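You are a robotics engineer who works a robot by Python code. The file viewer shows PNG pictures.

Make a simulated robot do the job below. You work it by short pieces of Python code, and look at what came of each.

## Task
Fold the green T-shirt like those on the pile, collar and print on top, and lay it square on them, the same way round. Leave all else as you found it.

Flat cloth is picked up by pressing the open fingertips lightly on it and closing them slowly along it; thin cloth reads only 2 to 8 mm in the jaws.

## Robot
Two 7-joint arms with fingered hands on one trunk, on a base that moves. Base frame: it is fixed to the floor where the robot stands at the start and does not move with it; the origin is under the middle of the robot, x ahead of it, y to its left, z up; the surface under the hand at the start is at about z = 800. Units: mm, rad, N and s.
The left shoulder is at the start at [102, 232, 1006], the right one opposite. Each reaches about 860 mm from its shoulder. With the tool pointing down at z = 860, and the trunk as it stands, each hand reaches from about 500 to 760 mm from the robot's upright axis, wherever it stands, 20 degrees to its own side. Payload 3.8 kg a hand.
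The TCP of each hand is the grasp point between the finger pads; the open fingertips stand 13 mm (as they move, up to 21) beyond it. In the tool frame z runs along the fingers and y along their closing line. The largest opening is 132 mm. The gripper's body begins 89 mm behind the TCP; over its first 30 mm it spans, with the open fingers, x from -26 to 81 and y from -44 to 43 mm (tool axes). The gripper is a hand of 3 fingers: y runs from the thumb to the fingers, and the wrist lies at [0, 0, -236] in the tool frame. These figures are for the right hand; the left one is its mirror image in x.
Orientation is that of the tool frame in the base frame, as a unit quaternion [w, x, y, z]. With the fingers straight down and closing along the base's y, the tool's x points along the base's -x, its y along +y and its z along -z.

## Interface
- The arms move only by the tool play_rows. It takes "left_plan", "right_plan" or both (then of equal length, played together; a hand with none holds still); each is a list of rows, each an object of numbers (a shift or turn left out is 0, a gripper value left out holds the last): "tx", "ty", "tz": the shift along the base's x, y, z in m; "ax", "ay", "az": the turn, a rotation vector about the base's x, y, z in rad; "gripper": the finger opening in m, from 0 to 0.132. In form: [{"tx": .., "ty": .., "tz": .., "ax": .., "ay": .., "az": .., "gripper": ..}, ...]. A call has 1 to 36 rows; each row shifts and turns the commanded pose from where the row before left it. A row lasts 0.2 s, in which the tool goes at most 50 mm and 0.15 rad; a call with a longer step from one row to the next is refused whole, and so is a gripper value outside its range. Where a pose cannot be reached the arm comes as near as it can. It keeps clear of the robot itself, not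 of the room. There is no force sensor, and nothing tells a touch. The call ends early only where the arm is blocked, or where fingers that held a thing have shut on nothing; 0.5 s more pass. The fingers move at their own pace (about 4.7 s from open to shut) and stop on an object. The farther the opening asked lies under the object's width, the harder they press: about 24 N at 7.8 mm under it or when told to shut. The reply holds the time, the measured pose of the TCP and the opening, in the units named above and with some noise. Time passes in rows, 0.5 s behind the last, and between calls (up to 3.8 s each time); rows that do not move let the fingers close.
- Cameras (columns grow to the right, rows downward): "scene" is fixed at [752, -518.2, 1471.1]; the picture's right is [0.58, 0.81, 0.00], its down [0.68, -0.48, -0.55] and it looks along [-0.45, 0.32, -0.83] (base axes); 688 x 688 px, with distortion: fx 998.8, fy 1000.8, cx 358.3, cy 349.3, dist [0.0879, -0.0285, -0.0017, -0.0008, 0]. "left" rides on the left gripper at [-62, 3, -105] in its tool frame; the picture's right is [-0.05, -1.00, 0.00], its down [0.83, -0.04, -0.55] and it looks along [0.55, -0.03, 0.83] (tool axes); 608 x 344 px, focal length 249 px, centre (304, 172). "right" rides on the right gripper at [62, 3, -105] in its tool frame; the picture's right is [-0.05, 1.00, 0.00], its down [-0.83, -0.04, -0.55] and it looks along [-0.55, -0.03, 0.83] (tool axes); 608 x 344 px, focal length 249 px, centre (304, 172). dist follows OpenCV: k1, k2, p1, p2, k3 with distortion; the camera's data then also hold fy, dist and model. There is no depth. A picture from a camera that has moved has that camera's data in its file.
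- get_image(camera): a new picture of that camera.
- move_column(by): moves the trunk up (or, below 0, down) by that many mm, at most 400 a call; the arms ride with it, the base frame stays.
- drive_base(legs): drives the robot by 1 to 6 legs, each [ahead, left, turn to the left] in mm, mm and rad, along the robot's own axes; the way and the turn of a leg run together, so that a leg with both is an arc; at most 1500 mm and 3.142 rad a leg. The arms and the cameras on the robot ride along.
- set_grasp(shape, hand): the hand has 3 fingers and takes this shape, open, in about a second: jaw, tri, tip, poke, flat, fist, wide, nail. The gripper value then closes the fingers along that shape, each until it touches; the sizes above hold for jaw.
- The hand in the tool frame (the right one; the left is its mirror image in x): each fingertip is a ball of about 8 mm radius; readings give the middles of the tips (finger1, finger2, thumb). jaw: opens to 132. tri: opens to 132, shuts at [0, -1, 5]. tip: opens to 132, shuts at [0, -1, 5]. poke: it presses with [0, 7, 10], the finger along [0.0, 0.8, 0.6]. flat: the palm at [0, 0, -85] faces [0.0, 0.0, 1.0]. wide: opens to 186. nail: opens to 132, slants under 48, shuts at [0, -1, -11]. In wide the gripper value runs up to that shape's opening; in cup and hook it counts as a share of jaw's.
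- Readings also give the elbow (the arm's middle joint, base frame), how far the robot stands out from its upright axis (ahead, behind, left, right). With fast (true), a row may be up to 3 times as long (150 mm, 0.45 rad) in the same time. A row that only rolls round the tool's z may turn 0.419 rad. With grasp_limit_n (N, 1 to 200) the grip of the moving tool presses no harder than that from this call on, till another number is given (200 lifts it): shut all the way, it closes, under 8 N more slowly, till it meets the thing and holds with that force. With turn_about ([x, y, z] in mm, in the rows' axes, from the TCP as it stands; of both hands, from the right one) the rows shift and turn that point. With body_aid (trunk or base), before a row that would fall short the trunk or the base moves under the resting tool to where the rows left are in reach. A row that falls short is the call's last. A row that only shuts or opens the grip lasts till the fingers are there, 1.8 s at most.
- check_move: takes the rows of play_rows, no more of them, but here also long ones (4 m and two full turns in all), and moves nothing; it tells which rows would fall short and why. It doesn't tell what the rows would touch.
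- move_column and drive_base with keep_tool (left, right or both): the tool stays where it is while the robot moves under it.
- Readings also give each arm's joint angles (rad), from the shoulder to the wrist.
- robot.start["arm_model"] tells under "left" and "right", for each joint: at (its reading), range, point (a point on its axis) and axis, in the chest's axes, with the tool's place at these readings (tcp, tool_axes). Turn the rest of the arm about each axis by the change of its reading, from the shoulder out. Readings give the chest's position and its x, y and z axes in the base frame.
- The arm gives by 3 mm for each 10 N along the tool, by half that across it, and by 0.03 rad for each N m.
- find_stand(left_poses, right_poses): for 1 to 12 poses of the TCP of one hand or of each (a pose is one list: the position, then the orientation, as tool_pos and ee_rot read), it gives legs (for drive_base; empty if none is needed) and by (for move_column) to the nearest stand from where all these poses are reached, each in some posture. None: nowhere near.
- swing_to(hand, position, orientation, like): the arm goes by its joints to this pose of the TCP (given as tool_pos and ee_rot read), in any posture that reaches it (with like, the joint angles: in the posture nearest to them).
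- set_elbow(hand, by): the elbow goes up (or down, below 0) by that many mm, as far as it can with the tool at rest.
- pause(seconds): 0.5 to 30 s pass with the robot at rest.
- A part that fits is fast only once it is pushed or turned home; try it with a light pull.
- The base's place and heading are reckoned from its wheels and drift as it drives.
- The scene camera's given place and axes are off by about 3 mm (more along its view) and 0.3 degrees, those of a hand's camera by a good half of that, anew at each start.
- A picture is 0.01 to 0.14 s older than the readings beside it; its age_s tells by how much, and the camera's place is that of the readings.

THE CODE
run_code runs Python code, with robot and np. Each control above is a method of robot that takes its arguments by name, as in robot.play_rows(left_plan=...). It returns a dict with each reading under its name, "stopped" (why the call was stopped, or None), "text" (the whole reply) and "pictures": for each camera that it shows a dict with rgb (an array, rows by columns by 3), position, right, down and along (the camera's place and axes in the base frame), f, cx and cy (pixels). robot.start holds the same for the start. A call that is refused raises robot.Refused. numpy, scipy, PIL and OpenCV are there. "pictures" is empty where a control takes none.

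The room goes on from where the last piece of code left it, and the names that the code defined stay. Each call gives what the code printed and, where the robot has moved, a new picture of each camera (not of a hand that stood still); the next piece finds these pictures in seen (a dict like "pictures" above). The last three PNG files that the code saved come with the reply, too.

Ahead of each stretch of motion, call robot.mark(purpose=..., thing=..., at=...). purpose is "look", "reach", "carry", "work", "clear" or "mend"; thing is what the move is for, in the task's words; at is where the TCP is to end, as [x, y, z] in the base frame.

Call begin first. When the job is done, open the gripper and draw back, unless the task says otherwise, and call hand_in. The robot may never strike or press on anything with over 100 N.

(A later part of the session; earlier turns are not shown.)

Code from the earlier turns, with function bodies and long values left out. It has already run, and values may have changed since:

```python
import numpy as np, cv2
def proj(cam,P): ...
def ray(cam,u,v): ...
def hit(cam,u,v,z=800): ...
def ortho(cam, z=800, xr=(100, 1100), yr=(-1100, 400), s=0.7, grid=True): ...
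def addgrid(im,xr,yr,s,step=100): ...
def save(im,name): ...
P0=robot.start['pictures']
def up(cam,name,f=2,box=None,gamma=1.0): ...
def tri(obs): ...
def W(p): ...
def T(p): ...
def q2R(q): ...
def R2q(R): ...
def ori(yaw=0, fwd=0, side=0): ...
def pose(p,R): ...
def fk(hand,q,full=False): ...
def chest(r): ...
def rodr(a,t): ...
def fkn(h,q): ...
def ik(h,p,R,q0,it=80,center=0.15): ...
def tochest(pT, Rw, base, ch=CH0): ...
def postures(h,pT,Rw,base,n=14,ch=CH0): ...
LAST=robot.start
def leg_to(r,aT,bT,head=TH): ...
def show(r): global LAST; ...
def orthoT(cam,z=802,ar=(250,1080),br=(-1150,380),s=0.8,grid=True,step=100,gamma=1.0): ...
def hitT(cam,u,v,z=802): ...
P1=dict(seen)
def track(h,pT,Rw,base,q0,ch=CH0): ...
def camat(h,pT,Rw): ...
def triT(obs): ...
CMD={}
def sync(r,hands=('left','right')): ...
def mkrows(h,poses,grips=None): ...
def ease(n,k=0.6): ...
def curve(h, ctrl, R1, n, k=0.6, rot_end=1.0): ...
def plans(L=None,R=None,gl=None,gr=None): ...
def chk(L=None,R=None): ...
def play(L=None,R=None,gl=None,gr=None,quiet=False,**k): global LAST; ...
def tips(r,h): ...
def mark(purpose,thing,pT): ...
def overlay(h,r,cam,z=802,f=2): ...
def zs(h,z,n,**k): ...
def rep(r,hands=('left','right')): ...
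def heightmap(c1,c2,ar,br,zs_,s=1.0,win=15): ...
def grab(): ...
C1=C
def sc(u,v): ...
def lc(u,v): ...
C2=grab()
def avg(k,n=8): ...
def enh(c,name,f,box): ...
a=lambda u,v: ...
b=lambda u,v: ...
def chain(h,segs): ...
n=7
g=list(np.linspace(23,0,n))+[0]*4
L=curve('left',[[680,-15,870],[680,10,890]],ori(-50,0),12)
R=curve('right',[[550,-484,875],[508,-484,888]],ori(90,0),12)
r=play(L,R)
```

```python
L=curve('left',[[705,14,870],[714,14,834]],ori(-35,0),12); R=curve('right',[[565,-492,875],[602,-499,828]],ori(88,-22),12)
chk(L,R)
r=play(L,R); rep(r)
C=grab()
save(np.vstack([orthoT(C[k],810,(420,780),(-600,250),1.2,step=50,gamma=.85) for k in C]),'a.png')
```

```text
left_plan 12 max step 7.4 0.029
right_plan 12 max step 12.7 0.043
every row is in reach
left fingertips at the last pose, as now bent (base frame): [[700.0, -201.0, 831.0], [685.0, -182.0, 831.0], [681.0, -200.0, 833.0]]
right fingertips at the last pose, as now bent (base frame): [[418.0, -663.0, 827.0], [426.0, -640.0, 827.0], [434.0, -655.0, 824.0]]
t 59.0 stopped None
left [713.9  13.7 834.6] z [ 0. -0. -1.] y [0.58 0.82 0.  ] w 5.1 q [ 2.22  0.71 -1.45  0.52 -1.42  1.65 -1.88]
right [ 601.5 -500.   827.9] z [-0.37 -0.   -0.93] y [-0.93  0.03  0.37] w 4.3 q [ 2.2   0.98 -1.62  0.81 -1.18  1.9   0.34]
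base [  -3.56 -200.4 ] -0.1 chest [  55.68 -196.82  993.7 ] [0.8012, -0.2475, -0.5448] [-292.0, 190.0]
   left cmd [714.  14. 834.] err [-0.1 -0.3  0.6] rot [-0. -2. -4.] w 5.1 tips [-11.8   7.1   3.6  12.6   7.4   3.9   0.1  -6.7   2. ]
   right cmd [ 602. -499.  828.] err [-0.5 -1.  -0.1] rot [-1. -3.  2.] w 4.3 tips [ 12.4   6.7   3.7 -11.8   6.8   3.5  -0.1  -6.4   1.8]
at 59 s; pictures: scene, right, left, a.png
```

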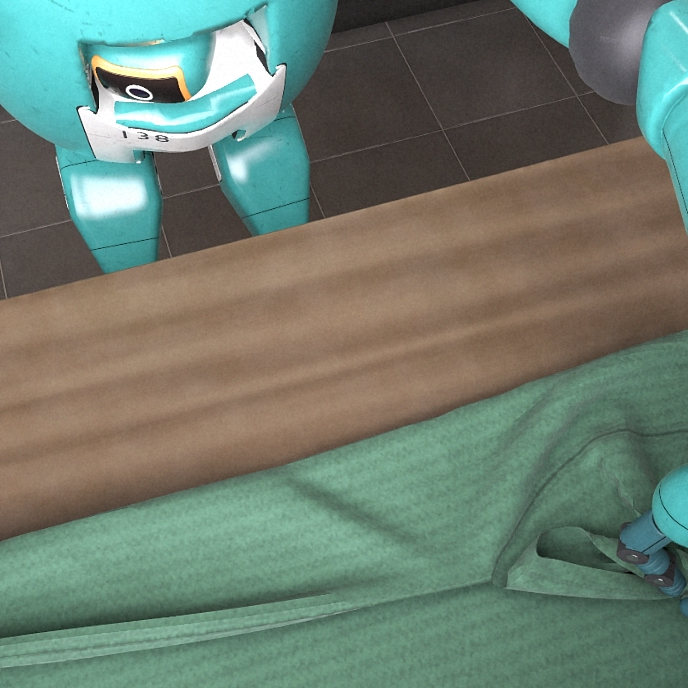

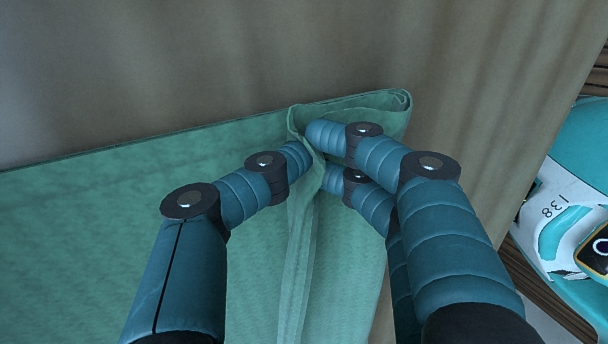

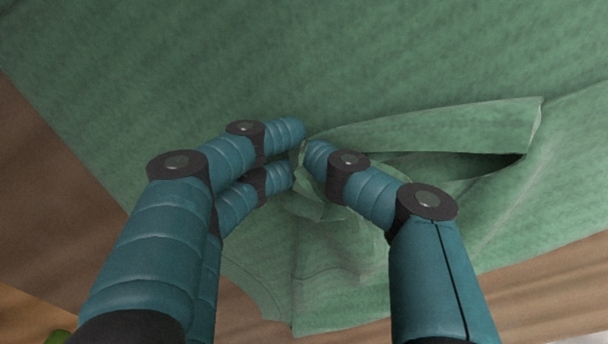

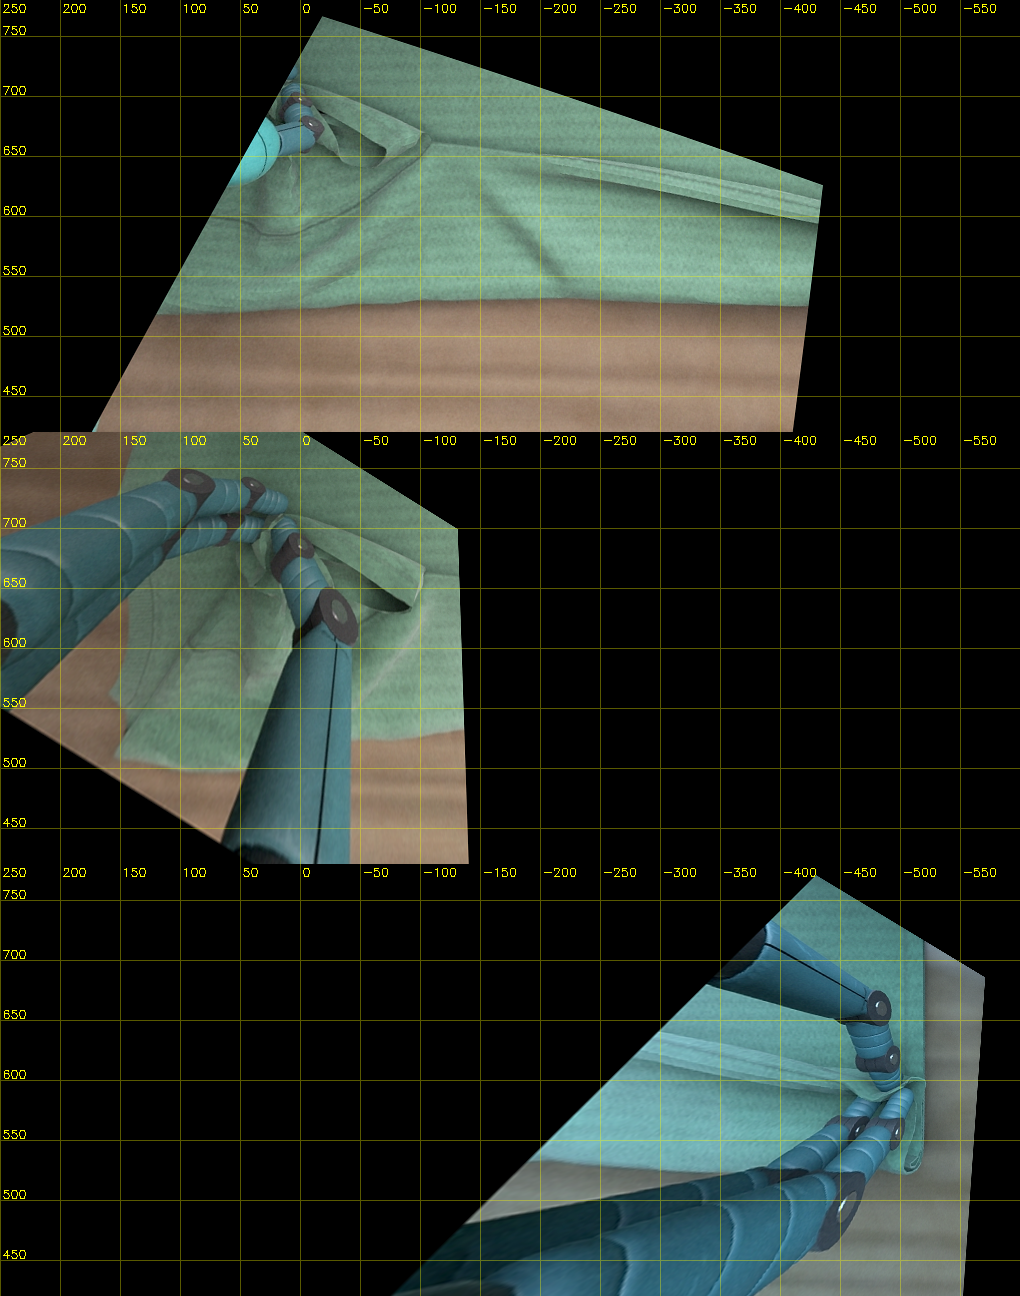

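```python
L=curve('left',[[660,-20,900],[540,-25,985],[484,-25,962]],ori(-45,5),16,k=.5); R=curve('right',[[560,-495,860],[505,-492,875],[478,-492,858]],ori(90,0),16,k=.5)
r=play(L,R); rep(r)
C=grab()
save(np.vstack([orthoT(C[k],806,(420,780),(-600,250),1.2,step=50,gamma=.85) for k in C]),'a.png')
```

```text
t 62.7 stopped None
left [483.7 -25.2 962.5] z [ 0.09  0.   -1.  ] y [0.7  0.71 0.06] w 5.5 q [ 2.45  1.3  -1.32  1.88 -1.2   1.73 -1.19]
right [ 477.8 -492.5  858. ] z [ 0. -0. -1.] y [-1. -0. -0.] w 4.3 q [ 2.31  1.6  -1.55  1.97 -1.28  1.55  0.85]
base [  -3.56 -200.4 ] -0.1 chest [  55.9  -196.86  993.5 ] [0.801, -0.2474, -0.5451] [-292.0, 190.0]
   left cmd [484. -25. 962.] err [-0.3 -0.2  0.5] rot [1. 0. 6.] w 5.5 tips [-11.8   7.1   3.6  12.6   7.4   3.9   0.1  -6.7   2. ]
   right cmd [ 478. -492.  858.] err [-0.2 -0.5  0. ] rot [-3. -0.  1.] w 4.3 tips [ 12.4   6.7   3.7 -11.8   6.8   3.5  -0.1  -6.4   1.8]
at 63 s; pictures: scene, right, left, a.png
```

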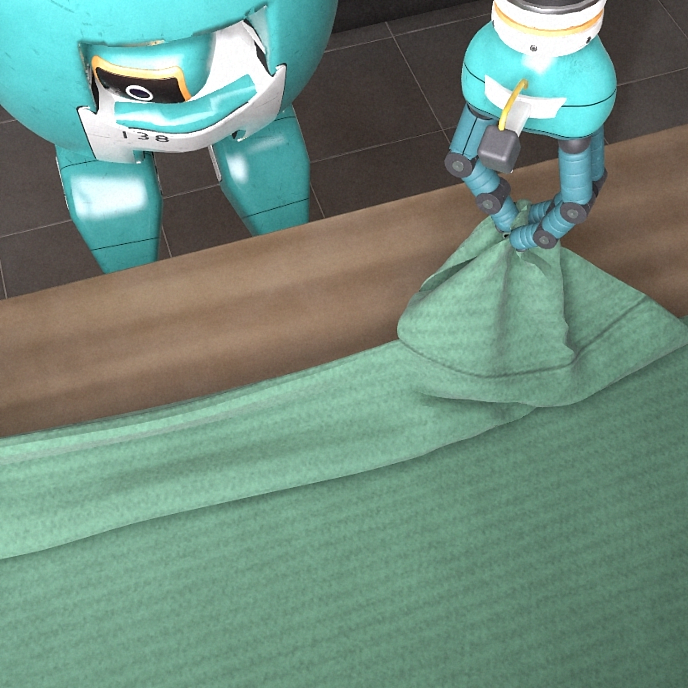

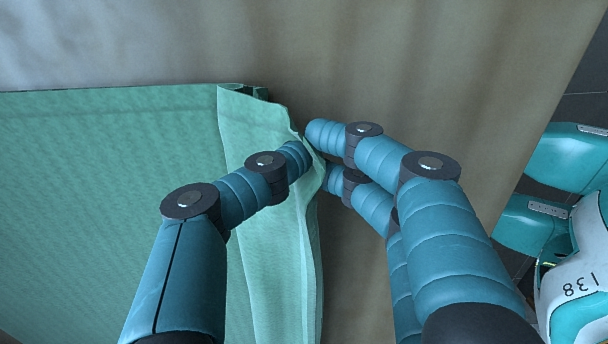

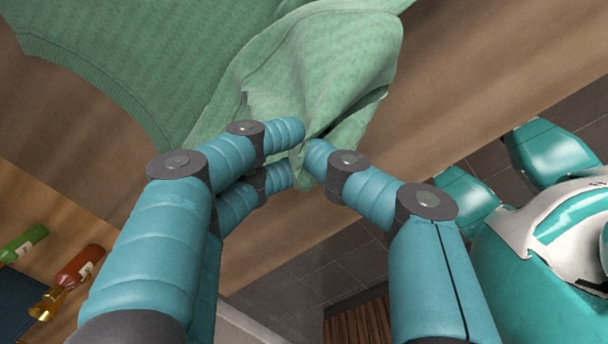

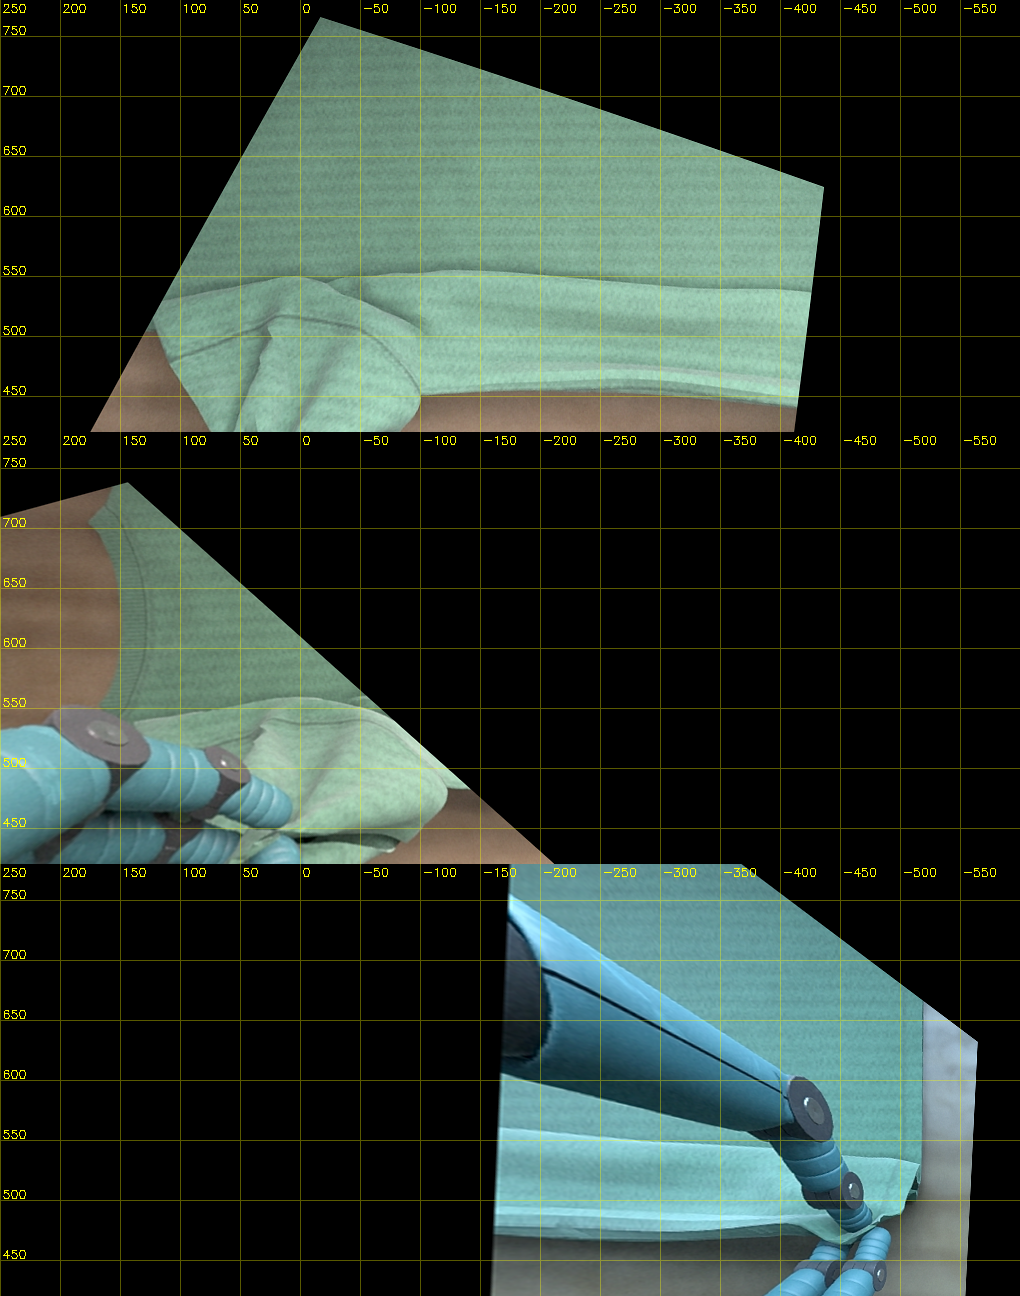

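```python
L=curve('left',[[430,-25,985],[372,-25,950]],ori(-45,5),9,k=.6); R=curve('right',[[460,-492,860],[436,-492,846]],ori(90,5),9,k=.6)
chk(L,R)
r=play(L,R); rep(r)
C=grab()
save(np.vstack([orthoT(C[k],806,(350,710),(-600,250),1.2,step=50,gamma=.85) for k in C]),'a.png')
```

```text
left_plan 9 max step 17.4 0.0
right_plan 9 max step 6.6 0.013
every row is in reach
left fingertips at the last pose, as now bent (base frame): [[361.0, -140.0, 948.0], [350.0, -119.0, 947.0], [343.0, -136.0, 949.0]]
right fingertips at the last pose, as now bent (base frame): [[263.0, -608.0, 841.0], [270.0, -585.0, 841.0], [279.0, -600.0, 845.0]]
t 66.0 stopped None
left [372.5 -25.3 951.4] z [ 0.09  0.   -1.  ] y [0.7  0.71 0.06] w 5.5 q [ 2.53  1.44 -1.29  2.28 -1.04  1.67 -0.92]
right [ 435.8 -492.6  845.8] z [ 0.09  0.   -1.  ] y [-1.   -0.   -0.09] w 4.3 q [ 2.29  1.75 -1.53  2.22 -1.35  1.47  0.96]
base [  -3.56 -200.4 ] -0.1 chest [  55.9  -196.86  993.2 ] [0.8008, -0.2474, -0.5454] [-292.0, 190.0]
   left cmd [372. -25. 950.] err [ 0.5 -0.3  1.4] rot [1. 0. 3.] w 5.5 tips [-11.8   7.1   3.6  12.6   7.4   3.9   0.1  -6.7   2. ]
   right cmd [ 436. -492.  846.] err [-0.2 -0.6 -0.2] rot [1. 2. 1.] w 4.3 tips [ 12.4   6.7   3.7 -11.8   6.8   3.5  -0.1  -6.4   1.8]
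at 66 s; pictures: scene, right, left, a.png
```

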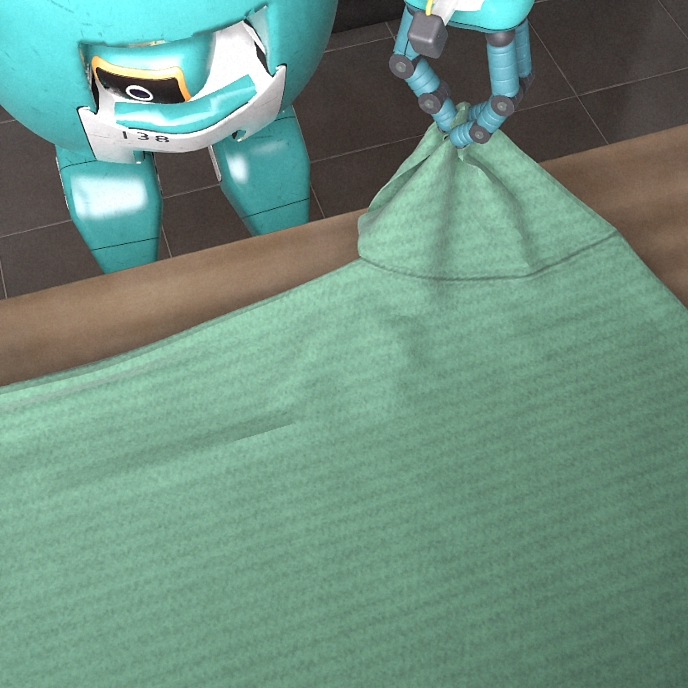

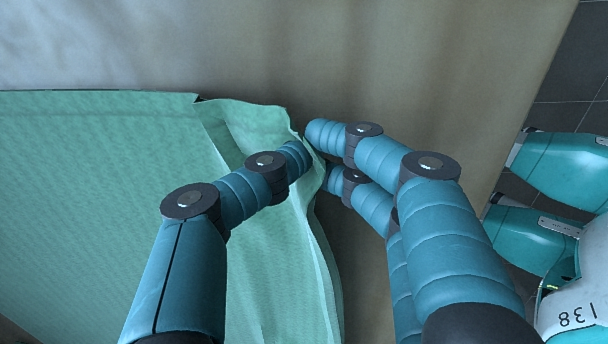

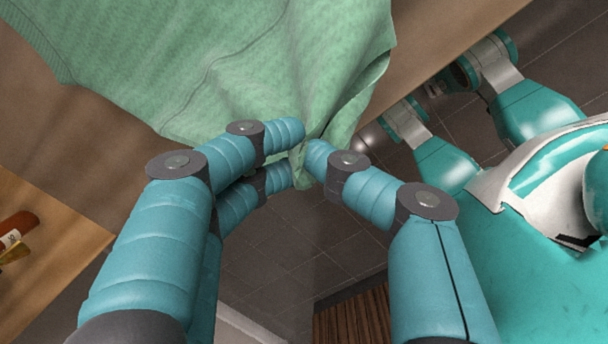

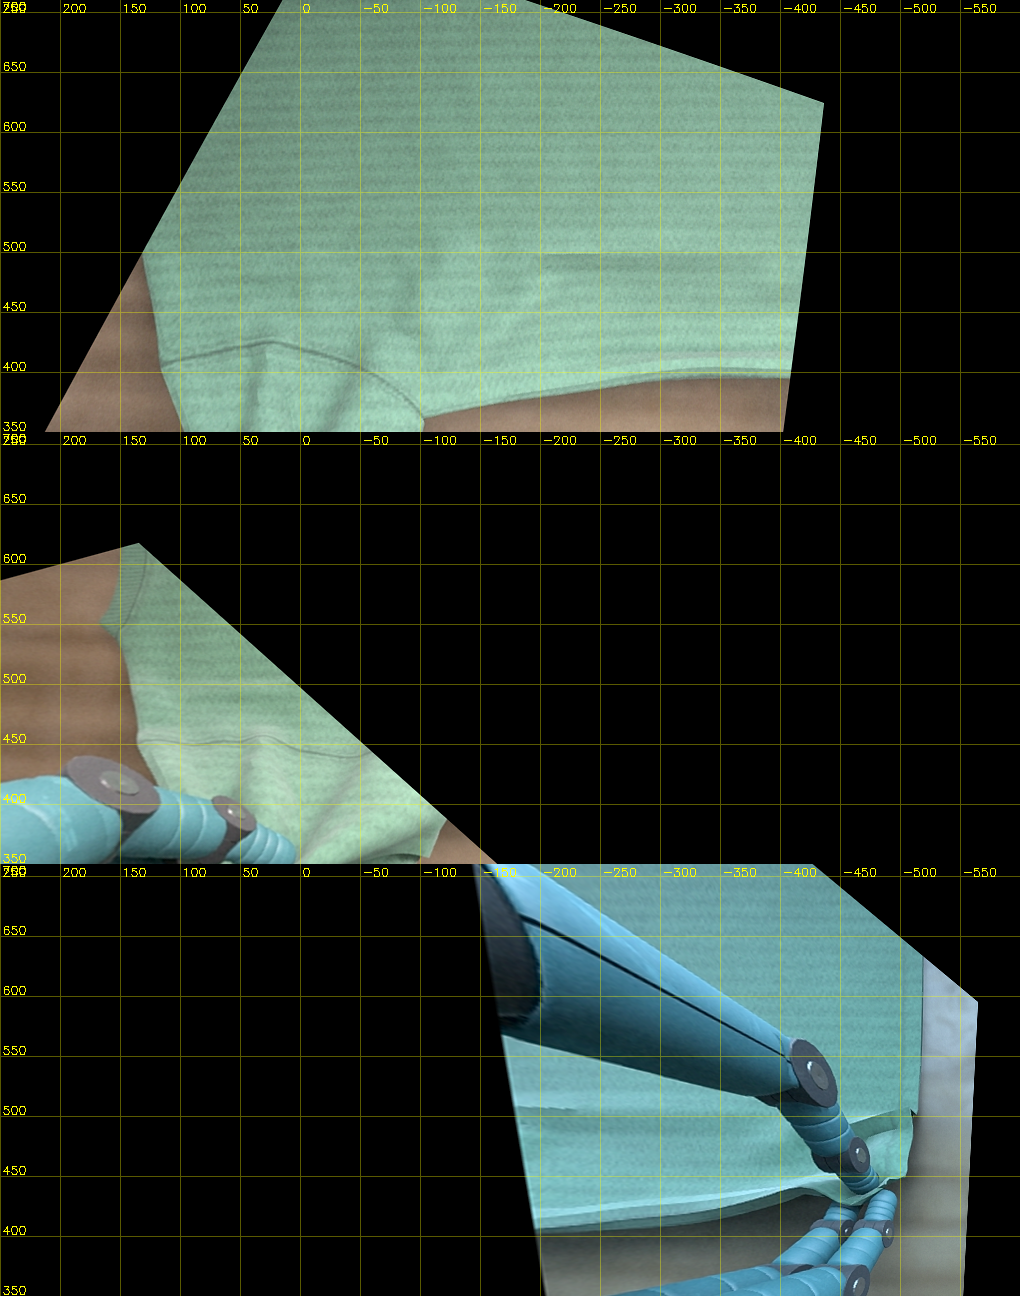

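```python
mark('work','green T-shirt, near side folded in',[672,-20,836])
L=curve('left',[[450,-22,1010],[600,-20,975],[672,-18,838]],ori(-35,-5),20,k=.5); R=curve('right',[[475,-494,885],[540,-498,878],[558,-500,829]],ori(90,-25),20,k=.5)
r=play(L,R); rep(r)
C=grab()
save(np.vstack([orthoT(C[k],810,(420,780),(-600,250),1.2,step=50,gamma=.85) for k in C]),'a.png')
```

```text
t 70.8 stopped None
left [671.7 -17.8 838.7] z [-0.09  0.01 -1.  ] y [ 0.57  0.82 -0.04] w 5.5 q [ 2.23  0.78 -1.48  0.79 -1.34  1.7  -1.68]
right [ 557.6 -500.9  829. ] z [-0.42 -0.   -0.91] y [-0.91 -0.    0.42] w 4.3 q [ 2.19  1.12 -1.61  1.09 -1.12  1.9   0.44]
base [  -3.56 -200.4 ] -0.1 chest [  55.77 -196.79  993.8 ] [0.8012, -0.2475, -0.5448] [-292.0, 190.0]
   left cmd [672. -18. 838.] err [-0.3  0.2  0.7] rot [ 6. -1.  2.] w 5.5 tips [-11.8   7.1   3.6  12.6   7.4   3.9   0.1  -6.7   2. ]
   right cmd [ 558. -500.  829.] err [-0.4 -0.9  0. ] rot [-3.  3.  4.] w 4.3 tips [ 12.4   6.7   3.7 -11.8   6.8   3.5  -0.1  -6.4   1.8]
at 71 s; pictures: scene, right, left, a.png
```

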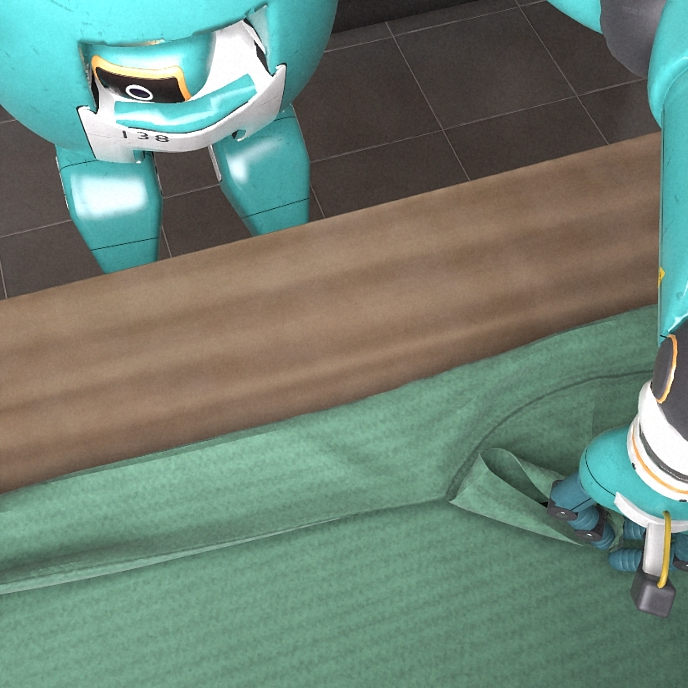

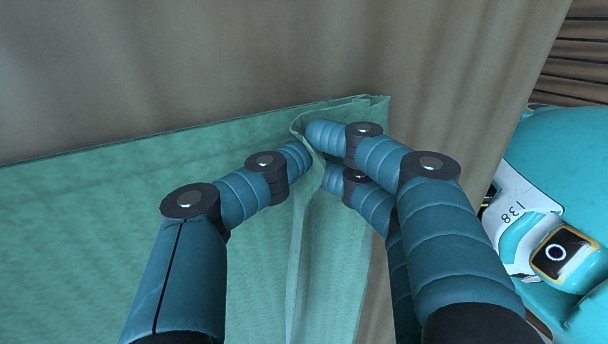

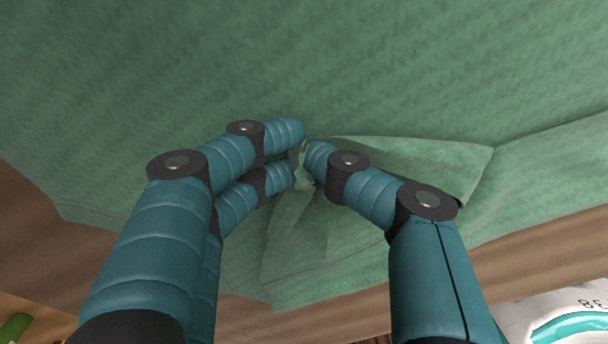

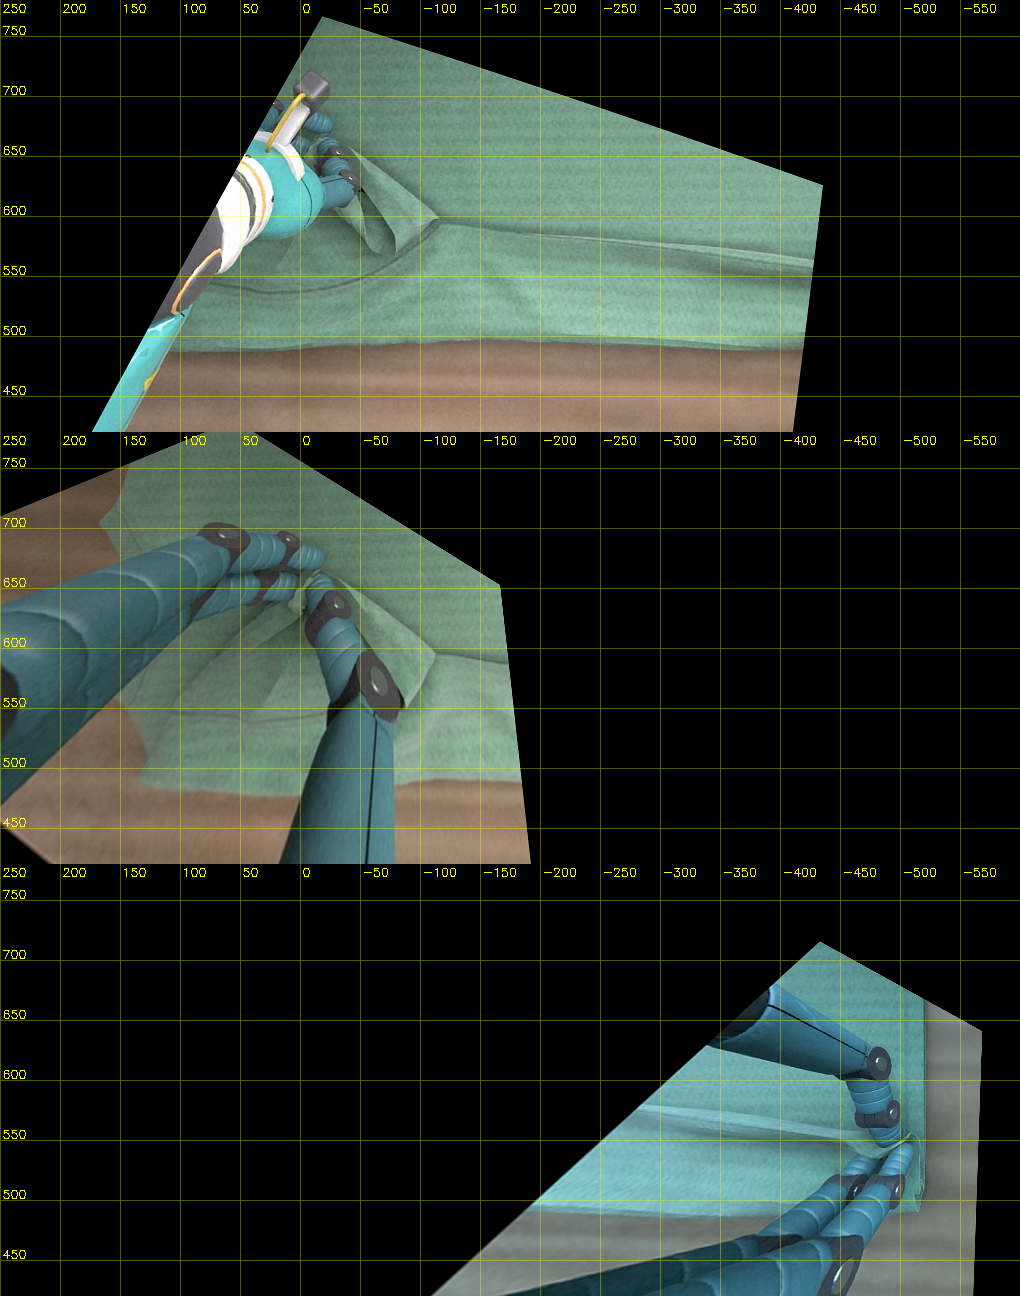

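```python
C3=C
print('far hem corner',triT([(P1['right'],367,329),(C1['right'],282,287),(C2['right'],296,281)]))
for z in (803,806):
    print(z,'far hem',hitT(C1['right'],282,287,z),hitT(C2['right'],296,281,z))
    print('  collar far tip',hitT(C1['left'],108,19,z),hitT(C3['left'],62,220,z),'near tip',hitT(C2['left'],48,201,z),hitT(P0['right'],594,229,z))
print('collar far',triT([(C1['left'],108,19),(C3['left'],62,220)]))
print('collar near',triT([(C2['left'],48,201),(P0['right'],594,229)]))
```

```text
far hem corner (array([ 862.6, -516.1,  818.3]), [4.4, 4.8, 4.6])
803 far hem [ 892.8 -521.2  803. ] [ 892.9 -521.5  803. ]
  collar far tip [704.3 178.1 803. ] [703.3 181.  803. ] near tip [550.1 169.2 803. ] [555.2 180.6 803. ]
806 far hem [ 888.5 -520.6  806. ] [ 885.  -520.9  806. ]
  collar far tip [704.1 176.1 806. ] [703.9 175.9 806. ] near tip [551.5 166.  806. ] [553.4 175.  806. ]
collar far (array([704., 176., 806.]), [0.1, 0.1])
collar near (array([551.4, 165.3, 809.1]), [2.0, 2.0])
at 71 s; pictures: none, as the robot has not moved
```

```python
mark('clear','green T-shirt',[700,0,960])
L=chain('left',[([[677,-14,830]],ori(-35,-5),3,.3),([[683,-8,830]],ori(-35,-5),5,0),([[690,-5,880],[690,10,960]],ori(0,22),9,.5)])
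R=chain('right',[([[570,-500,826]],ori(90,-25),3,.3),([[600,-500,826]],ori(90,-25),5,0),([[625,-500,850],[640,-490,950]],ori(45,0),9,.5)])
g=[None]*3+[36]*14
chk(L,R)
r=play(L,R,g,g); rep(r)
C=grab()
save(np.vstack([orthoT(C[k],808,(420,1000),(-600,250),0.9,step=50,gamma=.85) for k in C]),'a.png')
```

```text
left_plan 17 max step 18.7 0.109
right_plan 17 max step 18.8 0.127
every row is in reach
left fingertips at the last pose, as now bent (base frame): [[677.0, -189.0, 962.0], [656.0, -182.0, 953.0], [662.0, -199.0, 959.0]]
right fingertips at the last pose, as now bent (base frame): [[454.0, -656.0, 946.0], [476.0, -644.0, 946.0], [471.0, -662.0, 948.0]]
t 74.9 stopped None
left [689.9   9.4 960.9] z [ 0.38  0.   -0.93] y [-0.  1.  0.] w 35.1 q [ 2.42  1.11 -1.48  1.31 -1.51  1.46 -0.84]
right [ 639.3 -491.   949.9] z [-0.01  0.   -1.  ] y [-0.71  0.71  0.  ] w 34.7 q [ 2.47  1.12 -1.65  1.   -1.22  1.75  1.19]
base [  -3.56 -200.4 ] -0.1 chest [  55.87 -196.76  994.1 ] [0.8013, -0.2476, -0.5446] [-292.0, 190.0]
   left cmd [690.  10. 960.] err [-0.1 -0.6  0.9] rot [ 2. -2.  3.] w 35.1 tips [-11.9  26.2   6.2  11.9  26.7   6.3   0.2 -27.    4.2]
   right cmd [ 640. -490.  950.] err [-0.7 -1.  -0.1] rot [1. 5. 2.] w 34.7 tips [ 11.9  26.2   4.4 -11.7  26.9   5.1  -1.1 -27.6   4.7]
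at 75 s; pictures: scene, right, left, a.png
```

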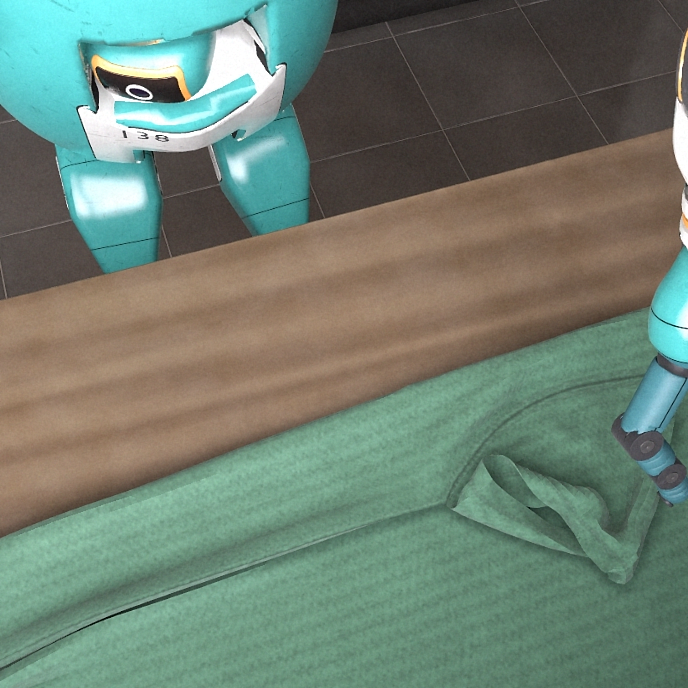

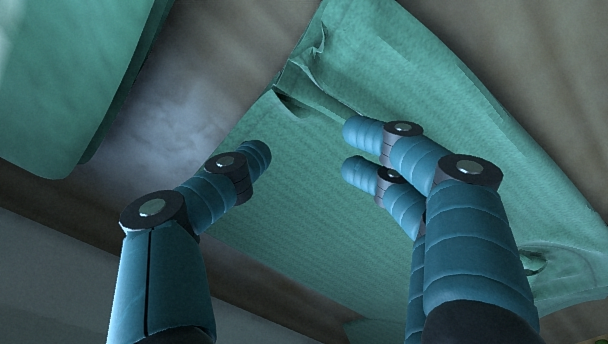

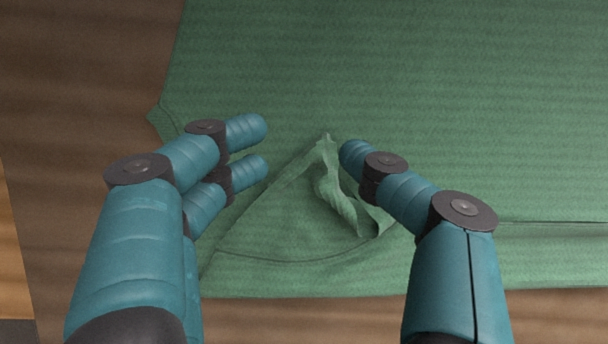

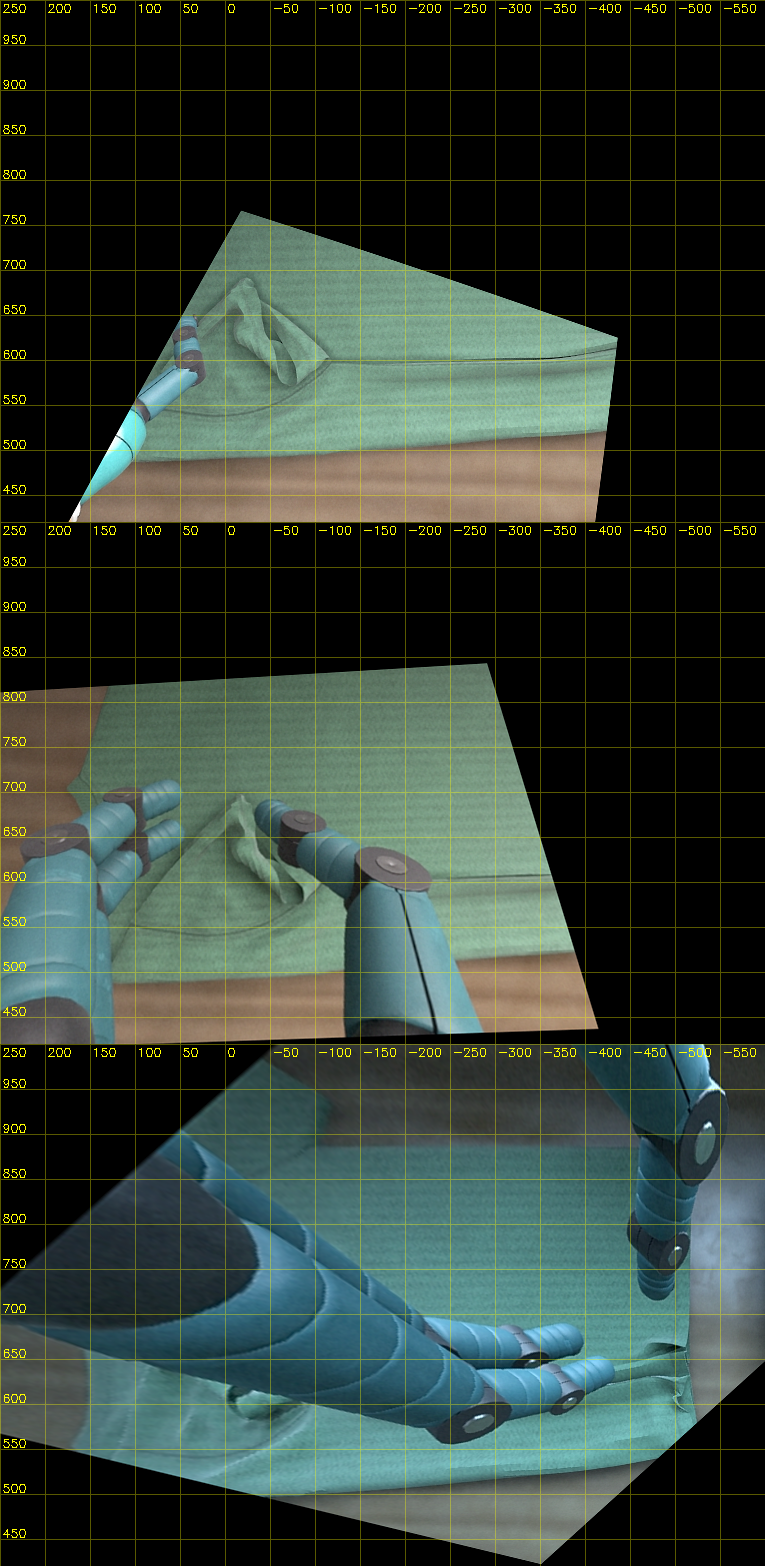

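```python
C4=C
A=avg('right',6); enh(A,'r.png',5,(190,0,480,190))
A['rgb']=A['rgb'].astype(np.uint8); save(orthoT(A,808,(480,760),(-560,-300),3.5,step=20,gamma=.8),'a.png')
```

```text
at 75 s; pictures: r.png, a.png
```

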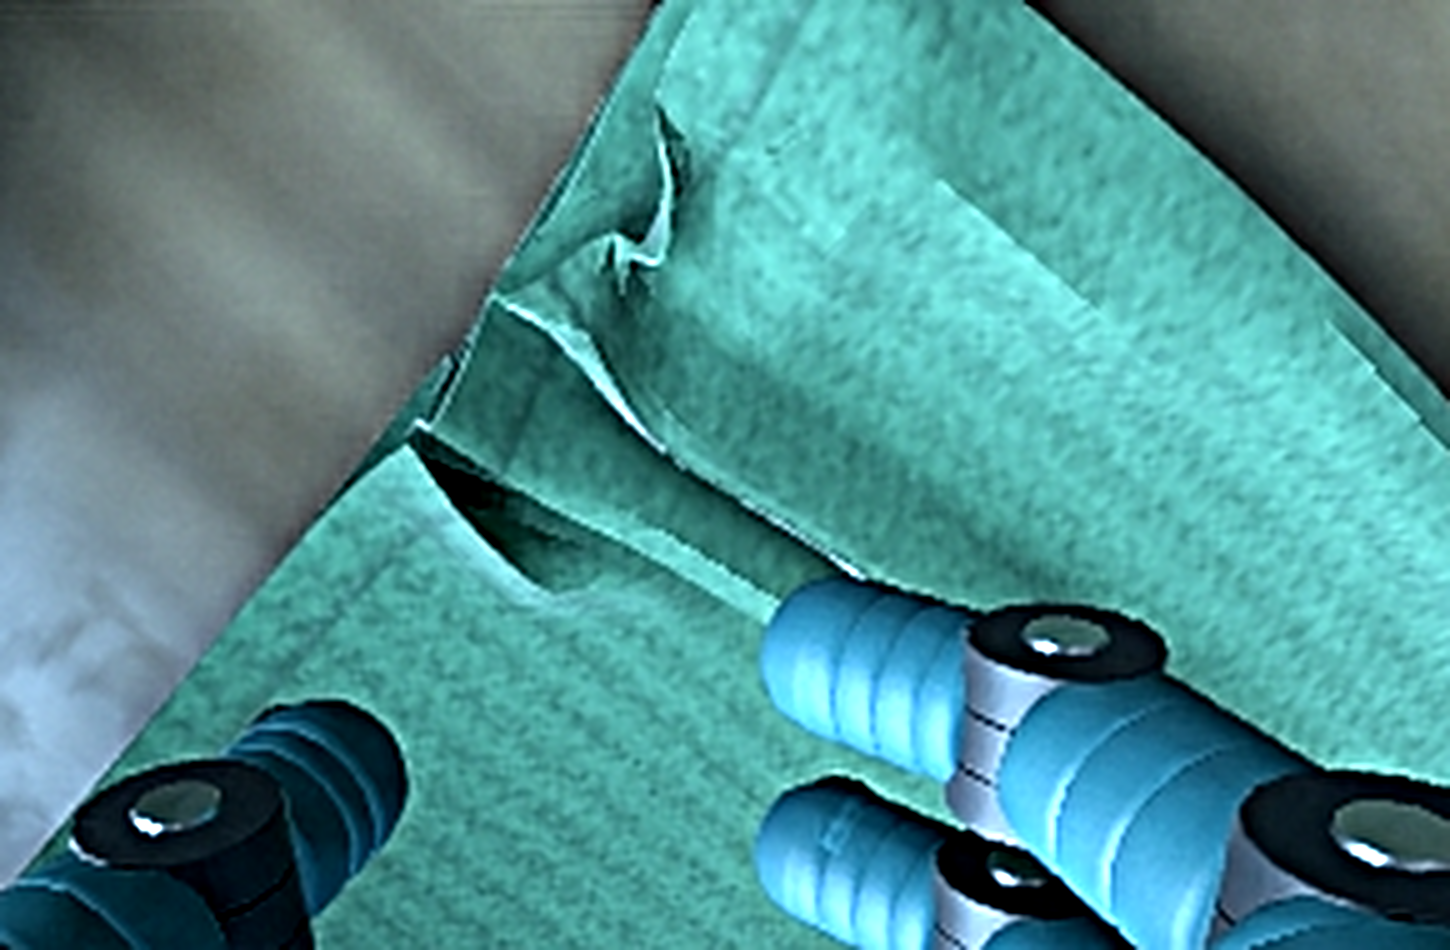

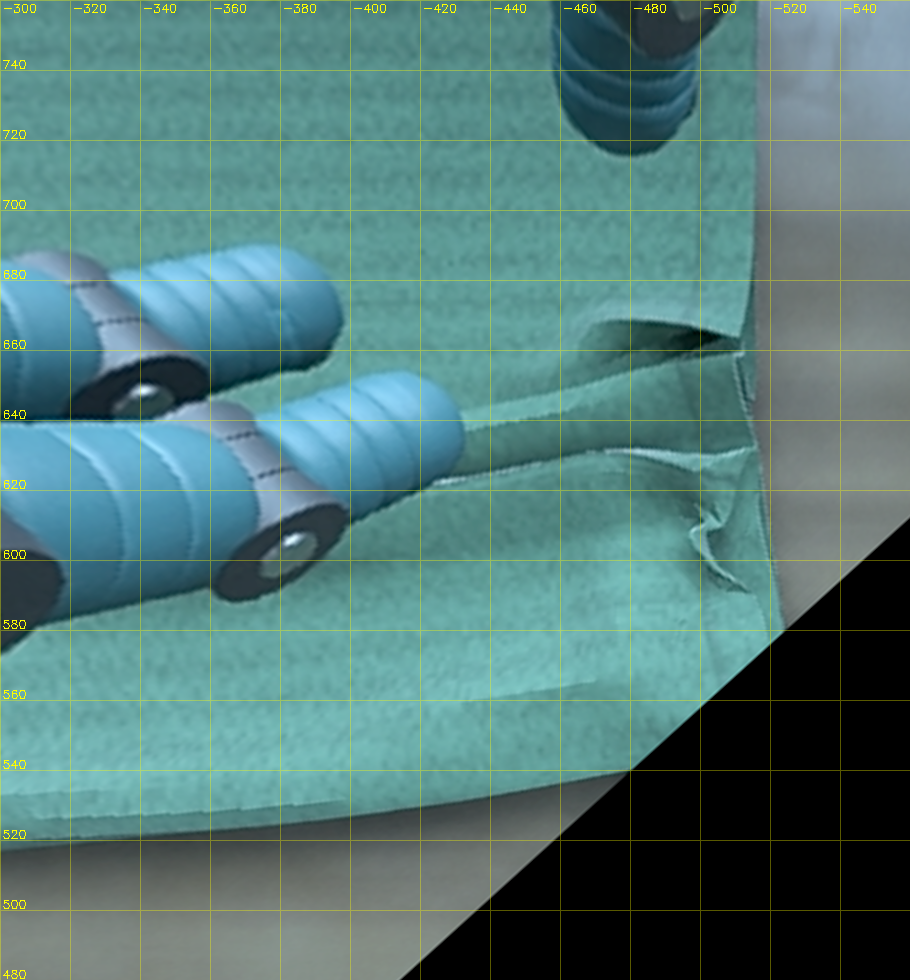

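```python
import time
def fs(L,R):
    kw={}
    if L: kw['left_poses']=L
    if R: kw['right_poses']=R
    r=robot.find_stand(**kw); return r['text'].replace('\n',' ')
for a_ in (760,800,830,860,890):
    print(a_,fs([pose([a_,0,817],ori(0))],[pose([a_,-480,817],ori(0))]))
for a_,t in ((950,15),(950,22),(950,30)):
    print(a_,t,fs([pose([a_,0,817],ori(0,t))],[pose([865,-480,817],ori(0,8))]))
for a_ in (800,820,840,860):
    print(a_,track('left',[a_,0,817],ori(0),(110,-200),LAST['left_joint angles']))
```

```text
760 legs: [[225.0, 0.0, 0.0]] by: 100.0
800 legs: [[225.0, 0.0, 0.0]] by: 100.0
830 legs: [[225.0, 0.0, 0.0]] by: 100.0
860 legs: [[225.0, 0.0, 0.0]] by: 100.0
890 legs: [[225.0, 0.0, 0.0]] by: 100.0
950 15 legs: [[225.0, 0.0, 0.0]] by: 100.0
950 22 legs: [[225.0, 0.0, 0.0]] by: 100.0
950 30 legs: [[225.0, 0.0, 0.0]] by: 100.0
800 (array([ 2.25,  0.84, -1.64,  0.86, -1.26,  1.53, -1.09]), np.float64(0.0), np.float64(0.0), np.float64(0.48), array([ 413.,  314., 1058.]))
820 (array([ 2.24,  0.73, -1.63,  0.62, -1.26,  1.56, -1.21]), np.float64(0.0), np.float64(0.0), np.float64(0.45), array([ 422.,  280., 1047.]))
840 (array([ 2.22,  0.47, -1.57,  0.08, -1.32,  1.64, -1.48]), np.float64(5.6), np.float64(0.005), np.float64(0.05), array([ 426.,  201., 1024.]))
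860 (array([ 2.22,  0.48, -1.55,  0.11, -1.33,  1.63, -1.46]), np.float64(23.2), np.float64(0.015), np.float64(0.07), array([ 426.,  205., 1024.]))
at 75 s; pictures: scene
```

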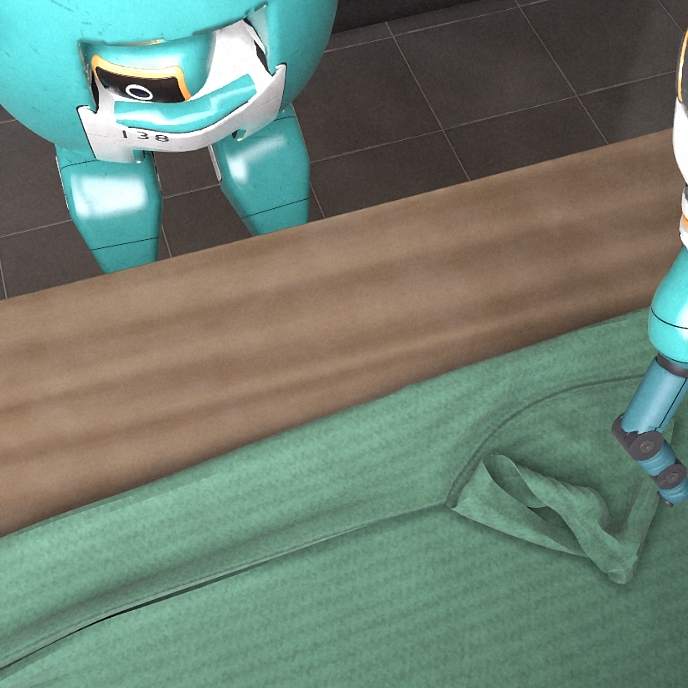

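```python
for a_,t in ((905,0),(920,0),(940,0),(950,8),(950,12),(980,15),(980,20),(730,0),(700,0)):
    print(a_,t,fs([pose([a_,20,817],ori(0,t))],None))
print(fs([pose([950,0,817],ori(0,15)),pose([600,0,830],ori(0,30))],[pose([880,-490,817],ori(90,0)),pose([690,-490,826],ori(90,25))]))
print(robot.check_move(left_plan=mkrows('left',[([900,20,817],ori(0))]))['text'])
```

```text
905 0 legs: [[225.0, 75.0, 0.0], [0.0, 0.0, -0.524]] by: 100.0
920 0 legs: [[225.0, 75.0, 0.0], [0.0, 0.0, -0.524]] by: 100.0
940 0 legs: [[225.0, 75.0, 0.0], [0.0, 0.0, -0.524]] by: 100.0
950 8 legs: [[225.0, 75.0, 0.0], [0.0, 0.0, -0.524]] by: 100.0
950 12 legs: [[225.0, 0.0, 0.0], [0.0, 0.0, -0.524]] by: 100.0
980 15 legs: [[225.0, 75.0, 0.0], [0.0, 0.0, -0.524]] by: 100.0
980 20 legs: [[225.0, 0.0, 0.0], [0.0, 0.0, -0.524]] by: 100.0
730 0 legs: [[150.0, 0.0, 0.0]] by: 0.0
700 0 legs: [[150.0, 0.0, 0.0]] by: 0.0
legs: None by: None
left hand would fall short: row 1 (row 1: the arm is stretched; short by 160.0 mm and 0.244 rad; no clear posture reaches the last pose from here; it does with the base 300.0 mm ahead and 0.0 to the left; with body_aid the robot looks for a place from which the rows are in reach)
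left fingertips at the last pose, as now bent (base frame): [[886.0, -222.0, 812.0], [863.0, -215.0, 812.0], [859.0, -270.0, 814.0]]
at 75 s; pictures: scene
```

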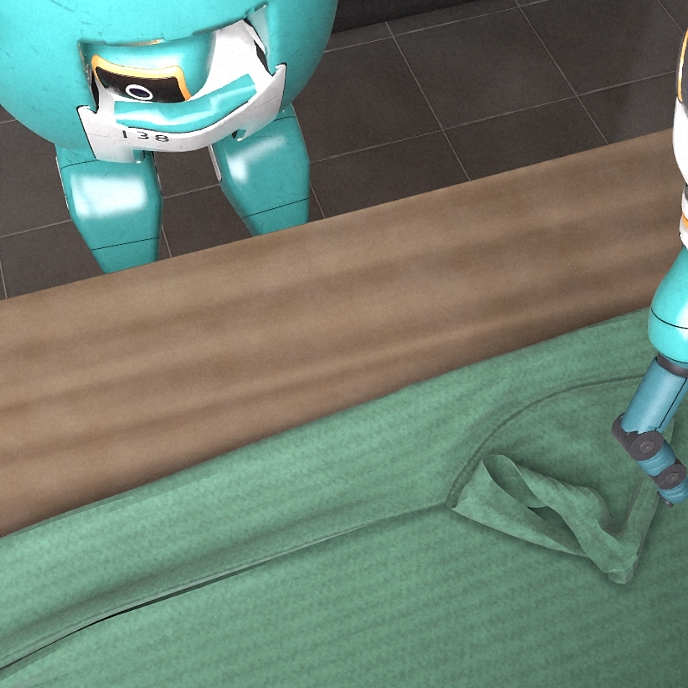

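```python
mark('mend','green T-shirt, pleat at the hem',[572,-472,821])
R=chain('right',[([[575,-472,900],[572,-472,845]],ori(0,0),8,.3),([[572,-472,821]],ori(0,0),3,.5)])
r=play(None,R); rep(r,['right'])
```

```text
t 77.6 stopped None
left [689.6   9.5 960.9] z [ 0.38  0.   -0.93] y [-0.  1.  0.] w 35.1 q [ 2.42  1.11 -1.48  1.31 -1.51  1.46 -0.84]
right [ 571.8 -472.3  822.6] z [-0. -0. -1.] y [ 0.  1. -0.] w 34.7 q [ 2.37  1.33 -1.77  1.59 -1.25  1.41  2.27]
base [  -3.56 -200.4 ] -0.1 chest [  55.55 -196.76  994.  ] [0.8014, -0.2477, -0.5445] [-292.0, 190.0]
   right cmd [ 572. -472.  821.] err [-0.2 -0.3  1.6] rot [-0.  2. -2.] w 34.7 tips [ 12.   25.5   5.3 -11.7  26.9   5.1   0.3 -27.3   4.2]
at 78 s; pictures: scene, right
```

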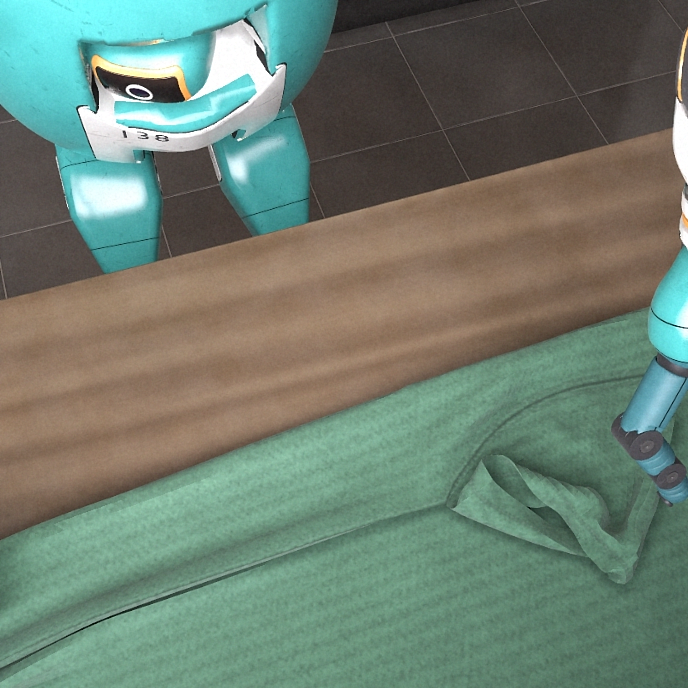

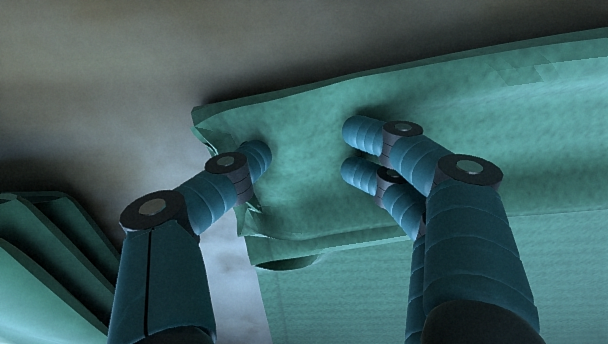

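```python
print(hitT(seen['right'],192,108,812))
R=curve('right',[[526,-474,820.5]],ori(0,0),8)
r=play(None,R); rep(r,['right'])
C=grab()
save(np.vstack([orthoT(C[k],810,(440,720),(-600,250),1.4,step=50,gamma=.85) for k in ('scene','right')]),'a.png')
```

```text
[ 547.5 -524.4  812. ]
t 79.7 stopped None
left [689.8   9.7 960.7] z [ 0.38  0.   -0.93] y [-0.  1.  0.] w 35.1 q [ 2.42  1.11 -1.48  1.31 -1.51  1.46 -0.84]
right [ 527.3 -473.7  822.1] z [ 0.  0. -1.] y [0. 1. 0.] w 35.9 q [ 2.38  1.44 -1.76  1.8  -1.28  1.4   2.37]
base [  -3.56 -200.4 ] -0.1 chest [  55.74 -196.7   993.9 ] [0.8012, -0.2476, -0.5447] [-292.0, 190.0]
   right cmd [ 526.  -474.   820.5] err [1.3 0.3 1.6] rot [ 2. -2. -4.] w 35.9 tips [ 11.8  25.7   4.9 -11.7  26.9   5.1   0.3 -27.3   4.2]
at 80 s; pictures: scene, right, a.png
```

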